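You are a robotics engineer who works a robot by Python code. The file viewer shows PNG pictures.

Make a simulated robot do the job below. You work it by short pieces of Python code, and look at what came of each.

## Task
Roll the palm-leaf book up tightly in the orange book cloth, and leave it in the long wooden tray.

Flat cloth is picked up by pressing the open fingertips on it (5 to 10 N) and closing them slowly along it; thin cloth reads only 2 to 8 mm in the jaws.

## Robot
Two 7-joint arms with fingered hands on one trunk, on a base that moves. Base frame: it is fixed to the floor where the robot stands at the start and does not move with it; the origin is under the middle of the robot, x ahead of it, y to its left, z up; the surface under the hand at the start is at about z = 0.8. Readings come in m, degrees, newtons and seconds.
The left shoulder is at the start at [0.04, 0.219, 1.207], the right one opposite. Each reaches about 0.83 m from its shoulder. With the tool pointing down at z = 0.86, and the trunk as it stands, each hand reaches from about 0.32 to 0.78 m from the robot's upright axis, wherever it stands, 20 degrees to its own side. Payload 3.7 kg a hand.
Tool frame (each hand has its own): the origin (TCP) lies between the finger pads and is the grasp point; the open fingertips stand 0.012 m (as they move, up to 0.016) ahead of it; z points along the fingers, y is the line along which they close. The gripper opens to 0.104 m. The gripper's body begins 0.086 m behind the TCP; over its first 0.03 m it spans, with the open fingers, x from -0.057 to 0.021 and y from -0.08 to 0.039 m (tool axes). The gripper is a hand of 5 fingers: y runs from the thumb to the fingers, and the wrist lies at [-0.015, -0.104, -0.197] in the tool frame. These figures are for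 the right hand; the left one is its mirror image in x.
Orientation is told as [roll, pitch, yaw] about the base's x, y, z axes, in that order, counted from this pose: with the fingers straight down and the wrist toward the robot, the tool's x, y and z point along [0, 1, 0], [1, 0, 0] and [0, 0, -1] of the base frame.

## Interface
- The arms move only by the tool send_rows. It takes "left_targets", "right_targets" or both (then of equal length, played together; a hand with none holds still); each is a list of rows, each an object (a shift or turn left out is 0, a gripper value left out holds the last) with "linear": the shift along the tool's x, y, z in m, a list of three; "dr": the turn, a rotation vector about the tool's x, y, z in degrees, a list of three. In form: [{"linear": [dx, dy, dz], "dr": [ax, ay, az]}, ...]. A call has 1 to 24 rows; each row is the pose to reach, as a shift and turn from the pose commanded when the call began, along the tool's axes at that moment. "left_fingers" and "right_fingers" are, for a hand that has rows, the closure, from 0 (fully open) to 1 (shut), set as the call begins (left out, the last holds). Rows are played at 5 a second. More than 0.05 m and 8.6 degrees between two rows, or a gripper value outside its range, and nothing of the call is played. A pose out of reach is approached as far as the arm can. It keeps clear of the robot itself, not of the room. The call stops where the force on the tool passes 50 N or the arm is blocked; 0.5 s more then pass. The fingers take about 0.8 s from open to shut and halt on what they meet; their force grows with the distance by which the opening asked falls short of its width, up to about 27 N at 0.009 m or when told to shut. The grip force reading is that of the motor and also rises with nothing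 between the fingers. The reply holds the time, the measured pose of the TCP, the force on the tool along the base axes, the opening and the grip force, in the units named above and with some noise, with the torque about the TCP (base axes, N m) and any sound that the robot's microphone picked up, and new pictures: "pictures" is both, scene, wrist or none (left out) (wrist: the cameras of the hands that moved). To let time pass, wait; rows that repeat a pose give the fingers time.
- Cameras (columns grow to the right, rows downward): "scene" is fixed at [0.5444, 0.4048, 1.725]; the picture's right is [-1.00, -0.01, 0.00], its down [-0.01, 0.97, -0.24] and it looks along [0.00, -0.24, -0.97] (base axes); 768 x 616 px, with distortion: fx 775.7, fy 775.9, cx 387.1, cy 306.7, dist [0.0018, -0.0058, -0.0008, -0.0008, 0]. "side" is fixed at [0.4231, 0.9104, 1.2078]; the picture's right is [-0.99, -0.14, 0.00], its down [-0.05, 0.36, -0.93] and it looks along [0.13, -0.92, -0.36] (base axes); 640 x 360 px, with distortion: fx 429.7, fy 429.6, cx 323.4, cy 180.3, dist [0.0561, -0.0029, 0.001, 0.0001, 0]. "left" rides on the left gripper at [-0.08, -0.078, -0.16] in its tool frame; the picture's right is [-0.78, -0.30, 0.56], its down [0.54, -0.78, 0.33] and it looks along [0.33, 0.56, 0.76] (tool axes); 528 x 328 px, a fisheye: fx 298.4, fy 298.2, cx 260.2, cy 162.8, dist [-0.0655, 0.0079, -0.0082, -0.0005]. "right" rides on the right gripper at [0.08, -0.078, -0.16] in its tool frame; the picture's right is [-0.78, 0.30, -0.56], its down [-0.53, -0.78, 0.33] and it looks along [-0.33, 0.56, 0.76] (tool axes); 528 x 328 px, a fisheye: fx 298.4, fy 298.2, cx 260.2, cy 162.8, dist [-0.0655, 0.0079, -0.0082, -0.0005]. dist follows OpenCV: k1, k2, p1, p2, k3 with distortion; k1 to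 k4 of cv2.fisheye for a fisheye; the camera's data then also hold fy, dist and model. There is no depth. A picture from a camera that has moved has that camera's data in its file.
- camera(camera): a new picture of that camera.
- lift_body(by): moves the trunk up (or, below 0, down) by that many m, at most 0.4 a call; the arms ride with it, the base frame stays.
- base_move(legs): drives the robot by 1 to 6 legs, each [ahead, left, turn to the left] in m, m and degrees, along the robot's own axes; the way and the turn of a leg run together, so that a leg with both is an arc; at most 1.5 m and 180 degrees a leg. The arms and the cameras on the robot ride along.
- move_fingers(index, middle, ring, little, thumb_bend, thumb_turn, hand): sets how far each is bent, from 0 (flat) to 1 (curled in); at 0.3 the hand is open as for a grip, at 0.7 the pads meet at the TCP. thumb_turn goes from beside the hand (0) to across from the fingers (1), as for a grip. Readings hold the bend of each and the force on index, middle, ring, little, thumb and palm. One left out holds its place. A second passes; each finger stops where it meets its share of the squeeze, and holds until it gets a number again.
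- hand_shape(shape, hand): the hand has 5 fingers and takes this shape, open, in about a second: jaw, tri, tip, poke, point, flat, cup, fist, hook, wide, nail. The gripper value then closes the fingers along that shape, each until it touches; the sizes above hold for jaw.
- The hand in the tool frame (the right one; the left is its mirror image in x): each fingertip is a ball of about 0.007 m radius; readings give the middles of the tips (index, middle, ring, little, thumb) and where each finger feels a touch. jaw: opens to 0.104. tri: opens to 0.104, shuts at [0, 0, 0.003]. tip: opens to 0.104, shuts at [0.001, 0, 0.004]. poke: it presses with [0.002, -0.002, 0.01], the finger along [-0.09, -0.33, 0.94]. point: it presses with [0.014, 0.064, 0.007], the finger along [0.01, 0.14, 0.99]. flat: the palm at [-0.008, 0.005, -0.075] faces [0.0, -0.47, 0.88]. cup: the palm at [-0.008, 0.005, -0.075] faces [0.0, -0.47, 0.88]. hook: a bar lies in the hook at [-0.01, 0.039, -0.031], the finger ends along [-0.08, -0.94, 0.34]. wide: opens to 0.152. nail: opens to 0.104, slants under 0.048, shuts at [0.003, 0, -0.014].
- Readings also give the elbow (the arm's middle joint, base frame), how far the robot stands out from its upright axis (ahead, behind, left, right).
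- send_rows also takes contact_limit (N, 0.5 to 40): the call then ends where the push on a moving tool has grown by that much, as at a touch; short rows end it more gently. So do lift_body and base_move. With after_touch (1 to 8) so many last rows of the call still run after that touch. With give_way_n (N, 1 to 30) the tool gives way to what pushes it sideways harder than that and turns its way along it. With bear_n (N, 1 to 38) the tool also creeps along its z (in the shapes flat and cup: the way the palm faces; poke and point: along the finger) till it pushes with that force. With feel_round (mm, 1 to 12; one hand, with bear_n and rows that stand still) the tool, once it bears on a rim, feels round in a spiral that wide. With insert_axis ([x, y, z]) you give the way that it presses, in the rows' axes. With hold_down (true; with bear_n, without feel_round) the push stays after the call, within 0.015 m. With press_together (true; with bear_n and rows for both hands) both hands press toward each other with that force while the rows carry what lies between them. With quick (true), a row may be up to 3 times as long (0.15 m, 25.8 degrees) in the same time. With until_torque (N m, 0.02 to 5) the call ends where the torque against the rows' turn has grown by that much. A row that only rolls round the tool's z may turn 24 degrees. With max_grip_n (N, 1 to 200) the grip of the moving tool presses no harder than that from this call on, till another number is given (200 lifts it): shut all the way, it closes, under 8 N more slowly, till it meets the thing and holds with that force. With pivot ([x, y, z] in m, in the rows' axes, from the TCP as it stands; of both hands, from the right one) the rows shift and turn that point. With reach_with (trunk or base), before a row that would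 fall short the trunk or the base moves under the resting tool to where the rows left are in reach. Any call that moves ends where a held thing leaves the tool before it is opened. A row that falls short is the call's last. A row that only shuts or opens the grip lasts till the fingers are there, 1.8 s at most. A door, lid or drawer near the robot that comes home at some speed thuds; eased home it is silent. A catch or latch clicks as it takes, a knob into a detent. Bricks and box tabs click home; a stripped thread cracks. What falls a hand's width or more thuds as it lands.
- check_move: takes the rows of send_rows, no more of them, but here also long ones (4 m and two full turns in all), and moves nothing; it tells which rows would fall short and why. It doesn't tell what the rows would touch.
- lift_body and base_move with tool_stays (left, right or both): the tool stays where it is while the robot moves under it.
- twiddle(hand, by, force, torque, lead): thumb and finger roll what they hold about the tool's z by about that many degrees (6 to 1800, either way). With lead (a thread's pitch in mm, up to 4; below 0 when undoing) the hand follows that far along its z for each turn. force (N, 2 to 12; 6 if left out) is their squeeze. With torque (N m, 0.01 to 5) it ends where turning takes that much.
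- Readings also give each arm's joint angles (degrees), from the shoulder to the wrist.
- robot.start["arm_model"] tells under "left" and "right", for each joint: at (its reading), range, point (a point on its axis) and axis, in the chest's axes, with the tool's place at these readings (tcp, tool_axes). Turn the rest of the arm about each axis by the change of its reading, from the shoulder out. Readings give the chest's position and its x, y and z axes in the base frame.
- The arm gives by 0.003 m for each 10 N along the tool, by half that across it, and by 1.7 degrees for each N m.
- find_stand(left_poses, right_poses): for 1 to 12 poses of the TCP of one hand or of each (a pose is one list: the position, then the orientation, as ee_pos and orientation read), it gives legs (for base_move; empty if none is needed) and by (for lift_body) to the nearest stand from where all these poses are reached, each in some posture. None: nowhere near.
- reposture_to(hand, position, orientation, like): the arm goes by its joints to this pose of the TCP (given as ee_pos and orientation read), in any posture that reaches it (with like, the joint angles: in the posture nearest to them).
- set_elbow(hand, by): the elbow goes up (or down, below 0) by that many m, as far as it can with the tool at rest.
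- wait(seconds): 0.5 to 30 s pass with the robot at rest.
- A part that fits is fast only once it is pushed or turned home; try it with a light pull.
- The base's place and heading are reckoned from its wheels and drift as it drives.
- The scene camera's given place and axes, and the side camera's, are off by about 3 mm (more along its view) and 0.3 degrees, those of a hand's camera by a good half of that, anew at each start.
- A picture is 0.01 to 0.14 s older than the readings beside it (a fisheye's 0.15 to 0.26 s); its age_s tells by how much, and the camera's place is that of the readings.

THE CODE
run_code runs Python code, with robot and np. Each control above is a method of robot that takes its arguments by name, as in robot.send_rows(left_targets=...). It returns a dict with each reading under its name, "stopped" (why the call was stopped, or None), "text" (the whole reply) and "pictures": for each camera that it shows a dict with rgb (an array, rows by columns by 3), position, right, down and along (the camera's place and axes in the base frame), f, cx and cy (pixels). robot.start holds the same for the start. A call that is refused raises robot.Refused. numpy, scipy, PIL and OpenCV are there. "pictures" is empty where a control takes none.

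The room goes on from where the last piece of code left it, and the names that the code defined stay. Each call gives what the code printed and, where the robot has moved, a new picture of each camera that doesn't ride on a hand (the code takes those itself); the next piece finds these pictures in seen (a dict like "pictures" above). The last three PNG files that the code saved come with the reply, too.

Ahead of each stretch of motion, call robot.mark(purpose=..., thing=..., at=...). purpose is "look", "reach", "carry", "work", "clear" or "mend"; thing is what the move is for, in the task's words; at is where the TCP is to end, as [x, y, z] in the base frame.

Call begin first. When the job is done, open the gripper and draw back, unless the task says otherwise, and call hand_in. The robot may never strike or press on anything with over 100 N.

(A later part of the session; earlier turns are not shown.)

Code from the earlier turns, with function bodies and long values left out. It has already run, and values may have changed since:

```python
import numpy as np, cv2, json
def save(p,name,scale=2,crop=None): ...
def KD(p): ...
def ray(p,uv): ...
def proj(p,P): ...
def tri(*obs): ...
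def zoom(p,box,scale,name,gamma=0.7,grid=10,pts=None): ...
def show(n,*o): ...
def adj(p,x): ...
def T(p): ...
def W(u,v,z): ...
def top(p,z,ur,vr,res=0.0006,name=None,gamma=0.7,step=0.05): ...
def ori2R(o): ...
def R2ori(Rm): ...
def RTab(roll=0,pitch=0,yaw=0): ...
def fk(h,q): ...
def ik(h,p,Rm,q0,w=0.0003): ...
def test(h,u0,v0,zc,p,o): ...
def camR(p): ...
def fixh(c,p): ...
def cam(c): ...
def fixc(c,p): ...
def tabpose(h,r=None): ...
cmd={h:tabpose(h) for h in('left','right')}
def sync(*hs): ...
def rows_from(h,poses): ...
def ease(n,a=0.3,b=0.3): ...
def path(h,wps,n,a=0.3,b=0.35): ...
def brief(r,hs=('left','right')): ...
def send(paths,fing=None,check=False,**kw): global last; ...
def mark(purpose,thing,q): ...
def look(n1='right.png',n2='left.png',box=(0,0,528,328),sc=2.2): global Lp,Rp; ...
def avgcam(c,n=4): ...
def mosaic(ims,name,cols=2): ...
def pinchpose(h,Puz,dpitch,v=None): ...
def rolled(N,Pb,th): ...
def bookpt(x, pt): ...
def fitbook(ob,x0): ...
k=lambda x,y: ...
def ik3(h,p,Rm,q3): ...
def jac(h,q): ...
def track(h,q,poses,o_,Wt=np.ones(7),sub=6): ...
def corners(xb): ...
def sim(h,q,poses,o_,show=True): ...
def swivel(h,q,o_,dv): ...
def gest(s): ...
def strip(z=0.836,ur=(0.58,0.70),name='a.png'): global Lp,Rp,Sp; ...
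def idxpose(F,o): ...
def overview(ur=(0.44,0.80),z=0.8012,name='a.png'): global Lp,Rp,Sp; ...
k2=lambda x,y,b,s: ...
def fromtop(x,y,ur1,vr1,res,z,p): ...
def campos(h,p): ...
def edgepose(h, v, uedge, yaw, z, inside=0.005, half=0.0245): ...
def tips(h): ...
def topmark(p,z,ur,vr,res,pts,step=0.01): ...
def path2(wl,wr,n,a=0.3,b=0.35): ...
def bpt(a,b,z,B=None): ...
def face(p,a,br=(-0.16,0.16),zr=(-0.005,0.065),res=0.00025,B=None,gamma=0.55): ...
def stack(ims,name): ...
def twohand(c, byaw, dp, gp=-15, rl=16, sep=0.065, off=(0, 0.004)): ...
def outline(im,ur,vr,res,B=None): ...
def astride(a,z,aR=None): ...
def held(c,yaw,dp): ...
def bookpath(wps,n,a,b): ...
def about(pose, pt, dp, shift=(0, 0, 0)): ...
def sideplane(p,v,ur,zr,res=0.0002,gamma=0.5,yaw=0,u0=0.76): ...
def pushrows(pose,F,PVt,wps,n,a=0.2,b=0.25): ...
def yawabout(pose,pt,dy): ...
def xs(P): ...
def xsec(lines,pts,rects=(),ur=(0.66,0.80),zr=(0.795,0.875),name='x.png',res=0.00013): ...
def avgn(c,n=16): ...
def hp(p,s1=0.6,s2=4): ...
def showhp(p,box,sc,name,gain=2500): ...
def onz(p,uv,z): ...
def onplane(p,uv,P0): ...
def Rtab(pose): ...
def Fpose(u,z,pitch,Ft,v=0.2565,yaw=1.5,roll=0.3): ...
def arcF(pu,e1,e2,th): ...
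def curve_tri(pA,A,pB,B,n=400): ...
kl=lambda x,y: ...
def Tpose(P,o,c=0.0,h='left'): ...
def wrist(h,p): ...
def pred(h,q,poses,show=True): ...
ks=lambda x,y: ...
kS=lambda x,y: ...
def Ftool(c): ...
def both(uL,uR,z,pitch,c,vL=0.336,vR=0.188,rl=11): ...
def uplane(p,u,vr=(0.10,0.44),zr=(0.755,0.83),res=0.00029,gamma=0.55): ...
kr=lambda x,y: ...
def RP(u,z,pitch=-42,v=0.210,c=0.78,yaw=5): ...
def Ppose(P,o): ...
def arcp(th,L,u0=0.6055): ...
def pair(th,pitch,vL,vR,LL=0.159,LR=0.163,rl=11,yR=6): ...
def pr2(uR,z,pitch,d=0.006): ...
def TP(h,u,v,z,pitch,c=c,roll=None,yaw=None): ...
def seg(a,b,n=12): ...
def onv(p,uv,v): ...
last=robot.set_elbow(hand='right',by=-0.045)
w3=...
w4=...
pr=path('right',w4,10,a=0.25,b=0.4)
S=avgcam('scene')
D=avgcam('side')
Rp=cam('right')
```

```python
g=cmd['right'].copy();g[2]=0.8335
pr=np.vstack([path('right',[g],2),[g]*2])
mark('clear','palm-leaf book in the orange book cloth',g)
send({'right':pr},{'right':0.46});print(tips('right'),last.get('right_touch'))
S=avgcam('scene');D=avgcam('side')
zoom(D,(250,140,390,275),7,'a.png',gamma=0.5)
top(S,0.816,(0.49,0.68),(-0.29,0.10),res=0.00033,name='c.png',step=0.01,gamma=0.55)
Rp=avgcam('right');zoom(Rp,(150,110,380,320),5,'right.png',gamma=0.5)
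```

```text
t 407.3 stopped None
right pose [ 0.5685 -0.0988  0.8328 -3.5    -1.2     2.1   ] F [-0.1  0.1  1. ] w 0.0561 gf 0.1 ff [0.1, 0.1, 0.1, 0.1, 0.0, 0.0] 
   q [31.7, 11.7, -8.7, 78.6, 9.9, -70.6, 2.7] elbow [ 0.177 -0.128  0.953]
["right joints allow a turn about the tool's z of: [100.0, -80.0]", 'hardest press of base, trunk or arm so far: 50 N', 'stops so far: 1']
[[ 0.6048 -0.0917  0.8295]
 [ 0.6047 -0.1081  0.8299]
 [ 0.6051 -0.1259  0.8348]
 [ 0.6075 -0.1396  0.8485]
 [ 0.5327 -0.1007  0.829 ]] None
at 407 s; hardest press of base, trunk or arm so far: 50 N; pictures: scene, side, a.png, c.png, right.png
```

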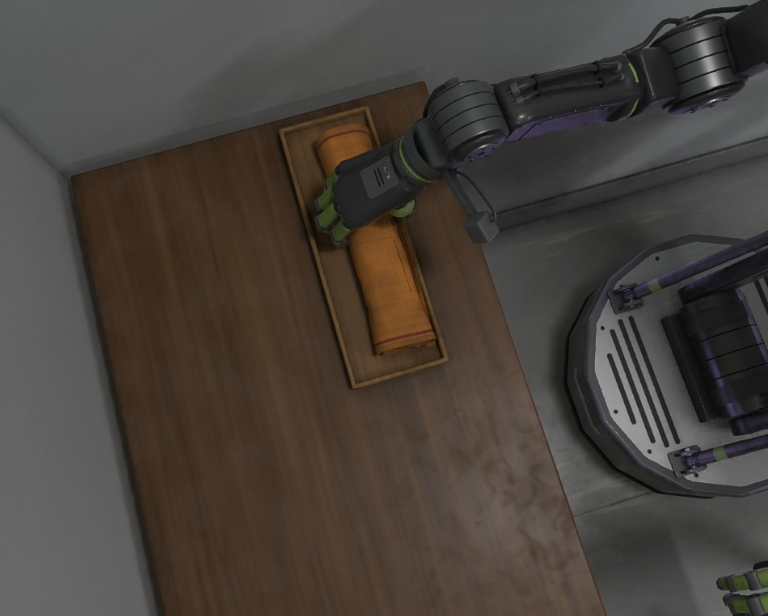

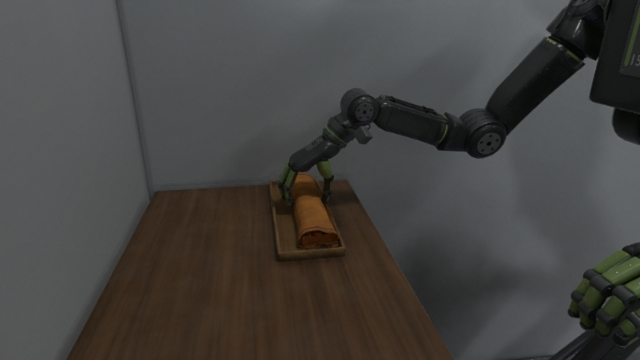

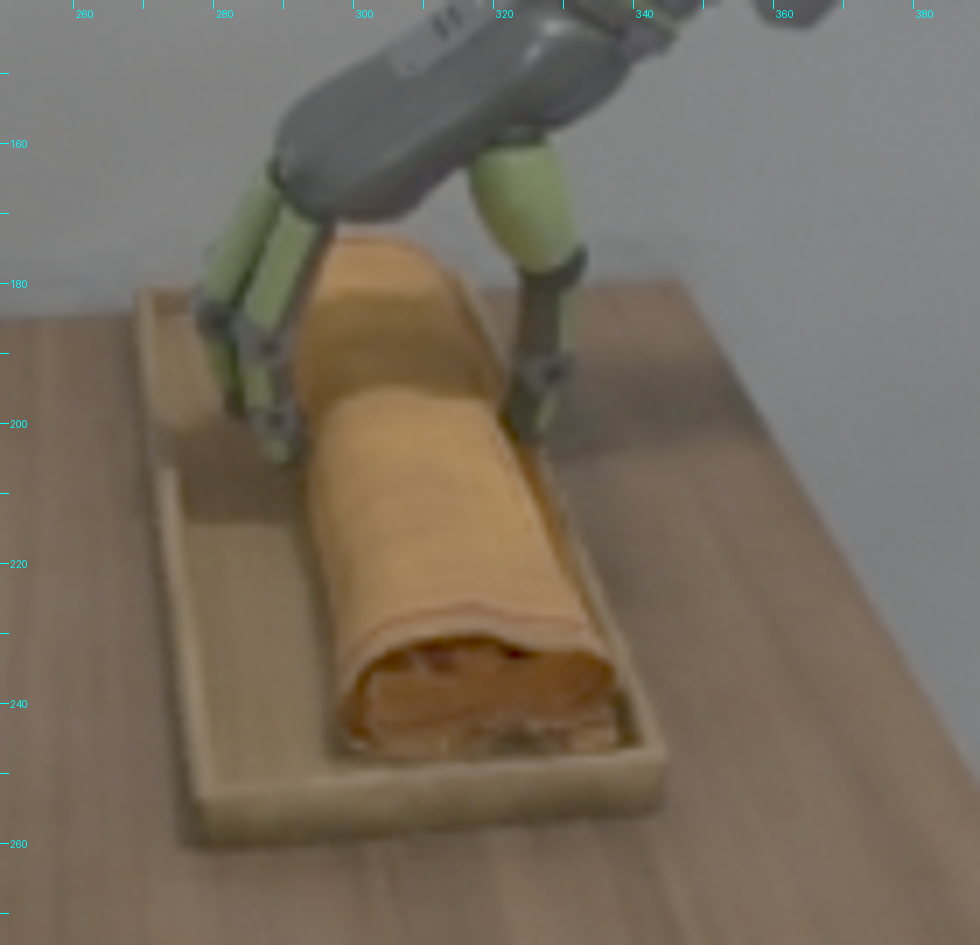

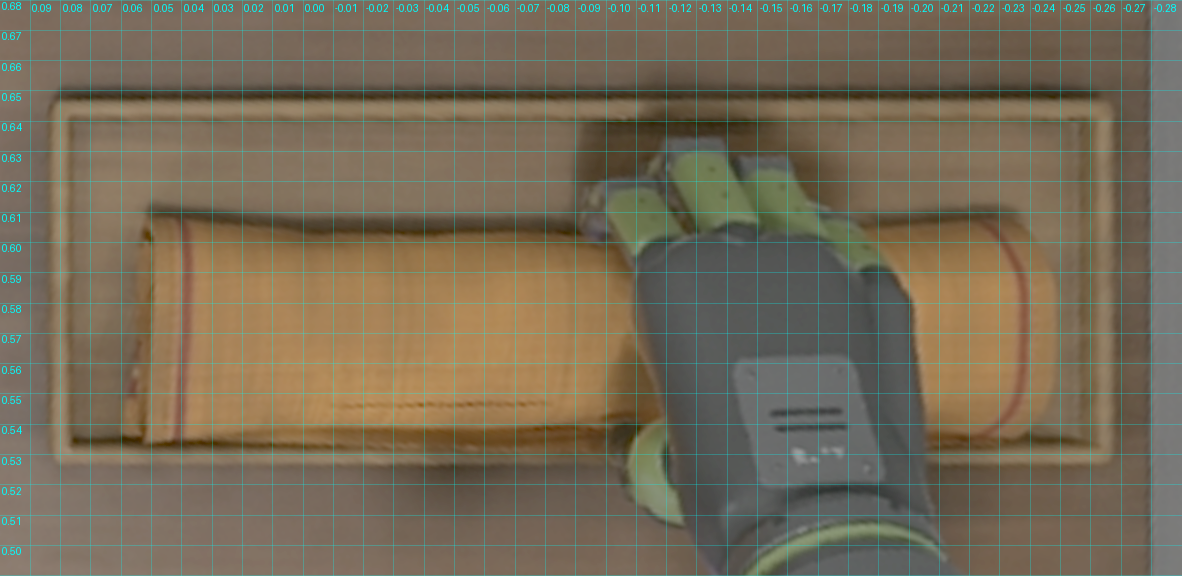

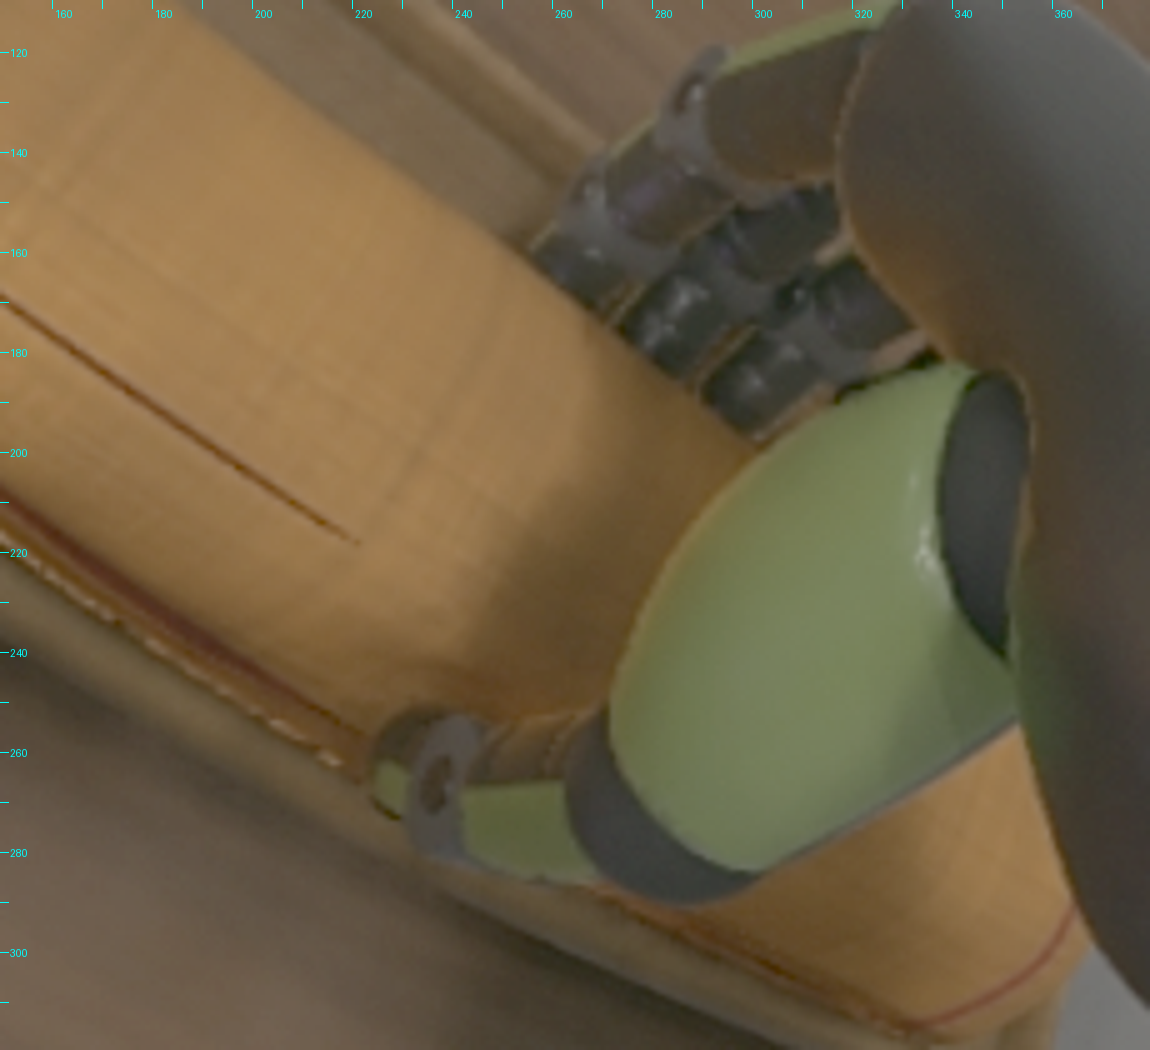

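```python
o_=T(last['chest position'])
w5=[np.r_[0.567,-0.099,0.852,-3.5,-2,2],np.r_[0.560,-0.095,0.880,-3,-8,2],np.r_[0.505,-0.07,0.915,-1,-22,1],np.r_[0.42,-0.04,0.925,0,-33,0]]
pr=path('right',w5,16,a=0.4,b=0.3)
pred('right',np.array(last['right_joint angles']),w5)
rr=robot.check_move(right_targets=rows_from('right',pr));print(rr['text'][:30])
if rr['text'].startswith('every row'):
    mark('clear','palm-leaf book in the orange book cloth',w5[-1])
    send({'right':pr},{'right':0.3});print(last['stands out'])
    S=avgcam('scene');D=avgcam('side')
    zoom(D,(250,150,390,275),7,'a.png',gamma=0.5)
    top(S,0.825,(0.49,0.68),(-0.29,0.10),res=0.00033,name='c.png',step=0.01,gamma=0.6)
    Rp=avgcam('right');zoom(Rp,(0,0,528,328),2.2,'right.png',grid=20)
```

```text
r [ 0.567 -0.099  0.852 -3.5   -2.     2.   ] q [ 32.  12.  -8.  82.  10. -73.   3.] el [ 0.178 -0.133  0.955] wr [ 0.456 -0.106  1.046] cam [ 0.481 -0.012  1.004]
r [ 0.56  -0.095  0.88  -3.    -8.     2.   ] q [ 28.  13.  -7.  91.   9. -73.   5.] el [ 0.162 -0.137  0.945] wr [ 0.43  -0.104  1.061] cam [ 0.458 -0.01   1.023]
r [  0.505  -0.07    0.915  -1.    -22.      1.   ] q [ 13.  12.  -6. 113.   4. -66.  10.] el [ 0.086 -0.131  0.909] wr [ 0.335 -0.085  1.059] cam [0.372 0.01  1.033]
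r [  0.42   -0.04    0.925   0.    -33.      0.   ] q [ -8.   8.  -8. 132.  -7. -54.  13.] el [-0.028 -0.109  0.894] wr [ 0.225 -0.055  1.034] cam [0.267 0.04  1.017]
every row is in reach
right fi
t 411.4 stopped None
right pose [  0.4202  -0.0392   0.9238  -0.3    -33.1     -0.1   ] F [0.  0.  0.4] w 0.0723 gf 0.1 ff [0.1, 0.1, 0.1, 0.0, 0.0, 0.1] 
   q [-7.1, 13.1, -10.9, 131.2, -9.5, -54.2, 20.5] elbow [-0.023 -0.132  0.9  ]
["right joints allow a turn about the tool's z of: [20.0, -300.0]", 'hardest press of base, trunk or arm so far: 50 N', 'stops so far: 1']
[0.515, 0.311, 0.381, 0.348]
at 411 s; hardest press of base, trunk or arm so far: 50 N; pictures: scene, side, a.png, c.png, right.png
```

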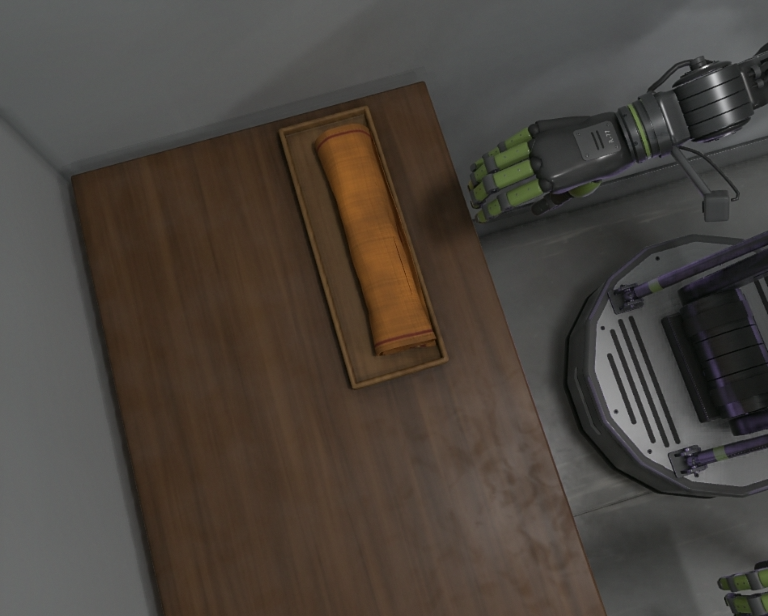

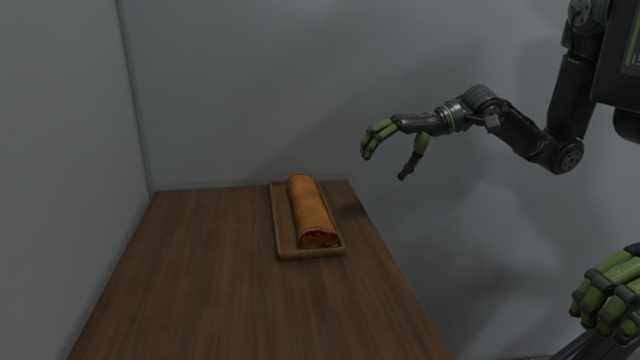

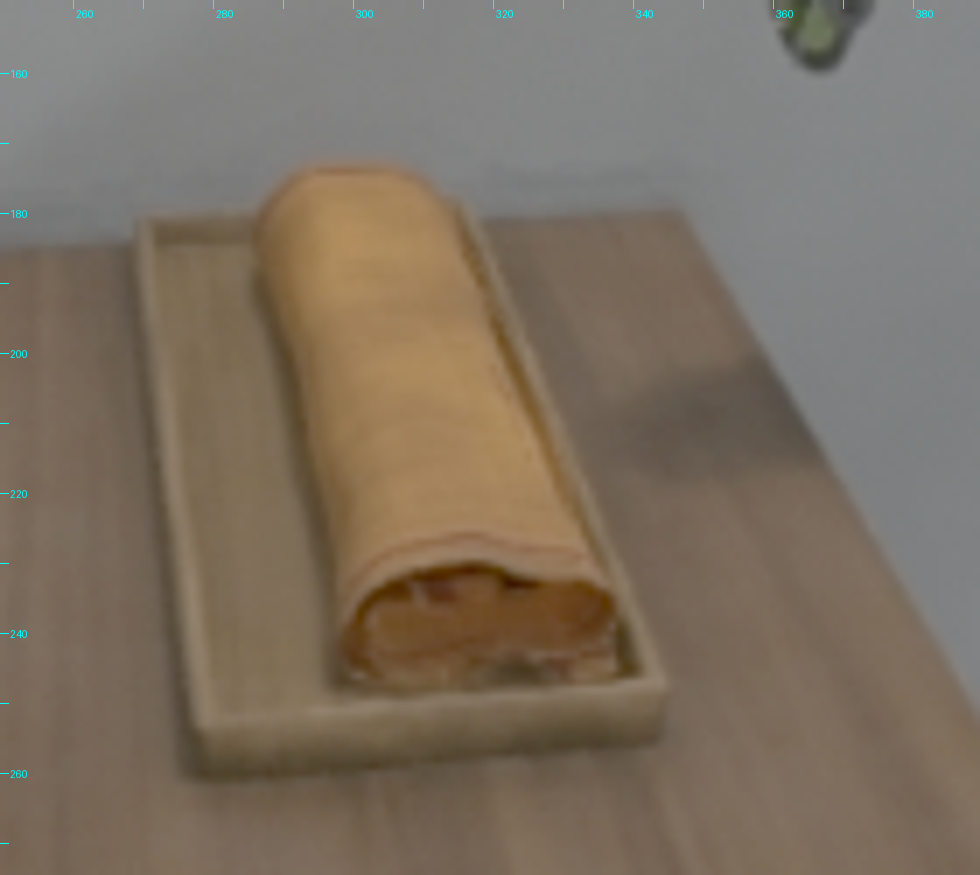

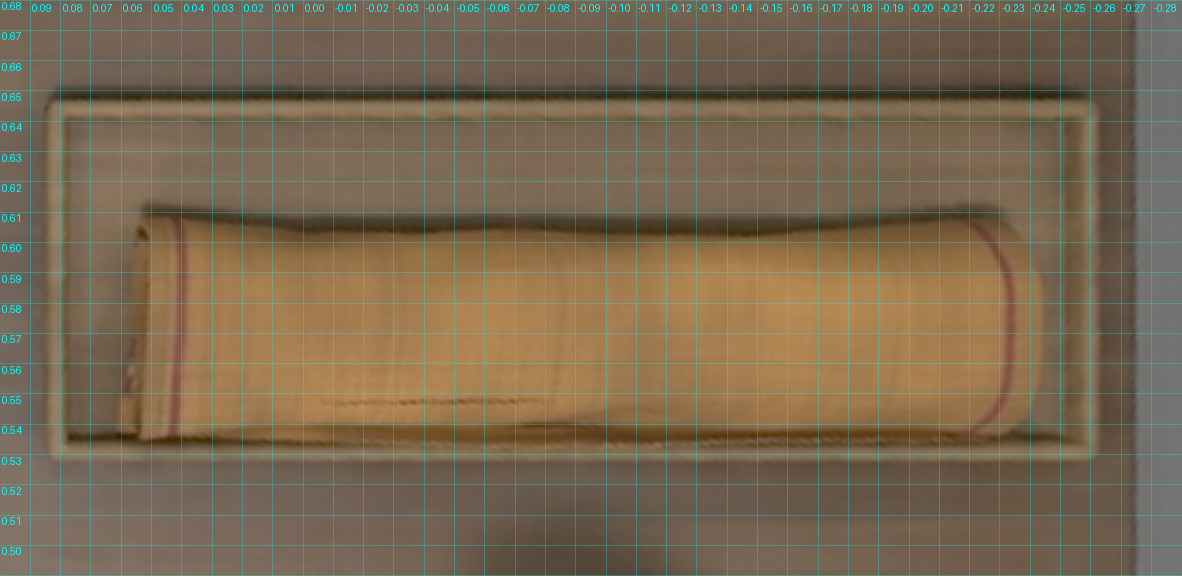

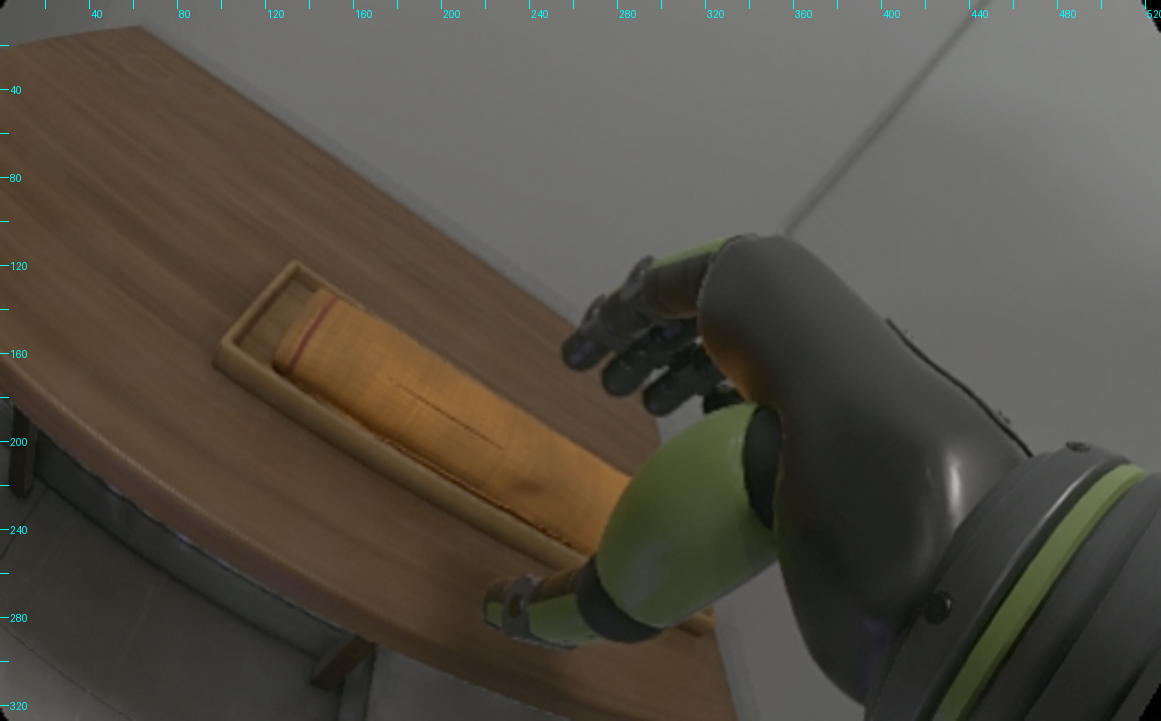

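```python
S2=avgcam('scene');D2=avgcam('side')
d=np.abs(np.asarray(S2['rgb'],float)-np.asarray(S['rgb'],float))[100:395,270:455].mean(2)
print('change',d.mean(),np.percentile(d,99.5))
print('left end top',np.round(onv(D2,(317,230),0.054),4),'right end top',np.round(onv(D2,(301,172.7),-0.237),4))
for uv in [(279,129),(368,106),(447,361),(352,388)]: print('tray corner',np.round(onz(S2,uv,0.816),3))
zoom(S2,(255,90,470,400),3.2,'a.png',gamma=0.65,grid=0)
```

```text
change 0.42487708047030076 1.3333333333333333
left end top [0.5729 0.054  0.8385] right end top [ 0.568  -0.237   0.8418]
tray corner [ 0.645 -0.266  0.816]
tray corner [ 0.527 -0.265  0.816]
tray corner [0.53  0.083 0.816]
tray corner [0.647 0.082 0.816]
at 411 s; hardest press of base, trunk or arm so far: 50 N; pictures: a.png
```

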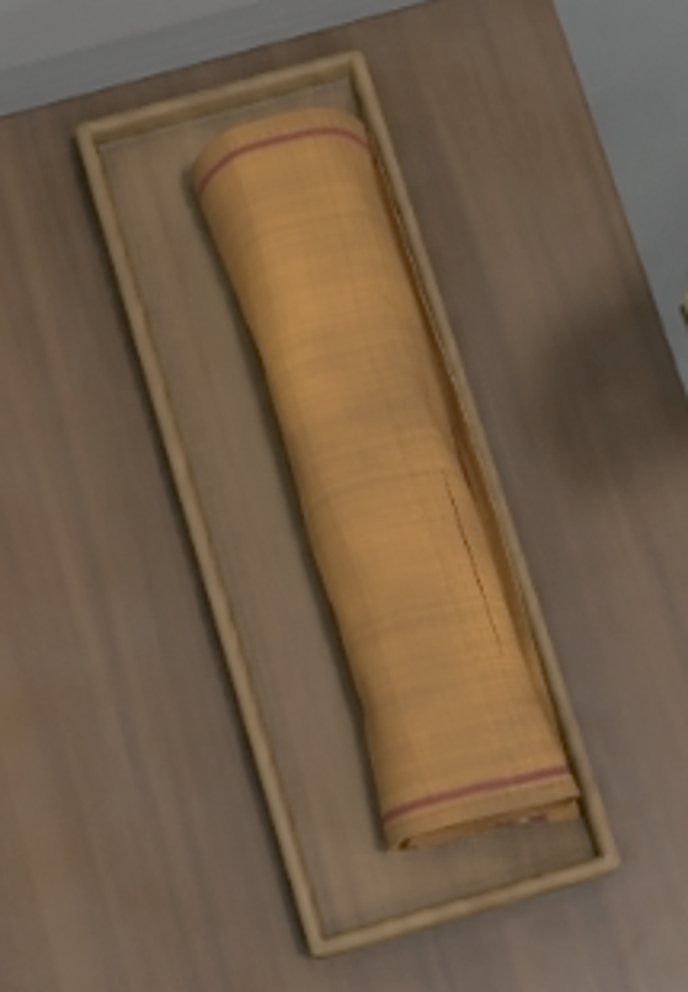

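Request:
hand_in()

```text
Handed in.
```

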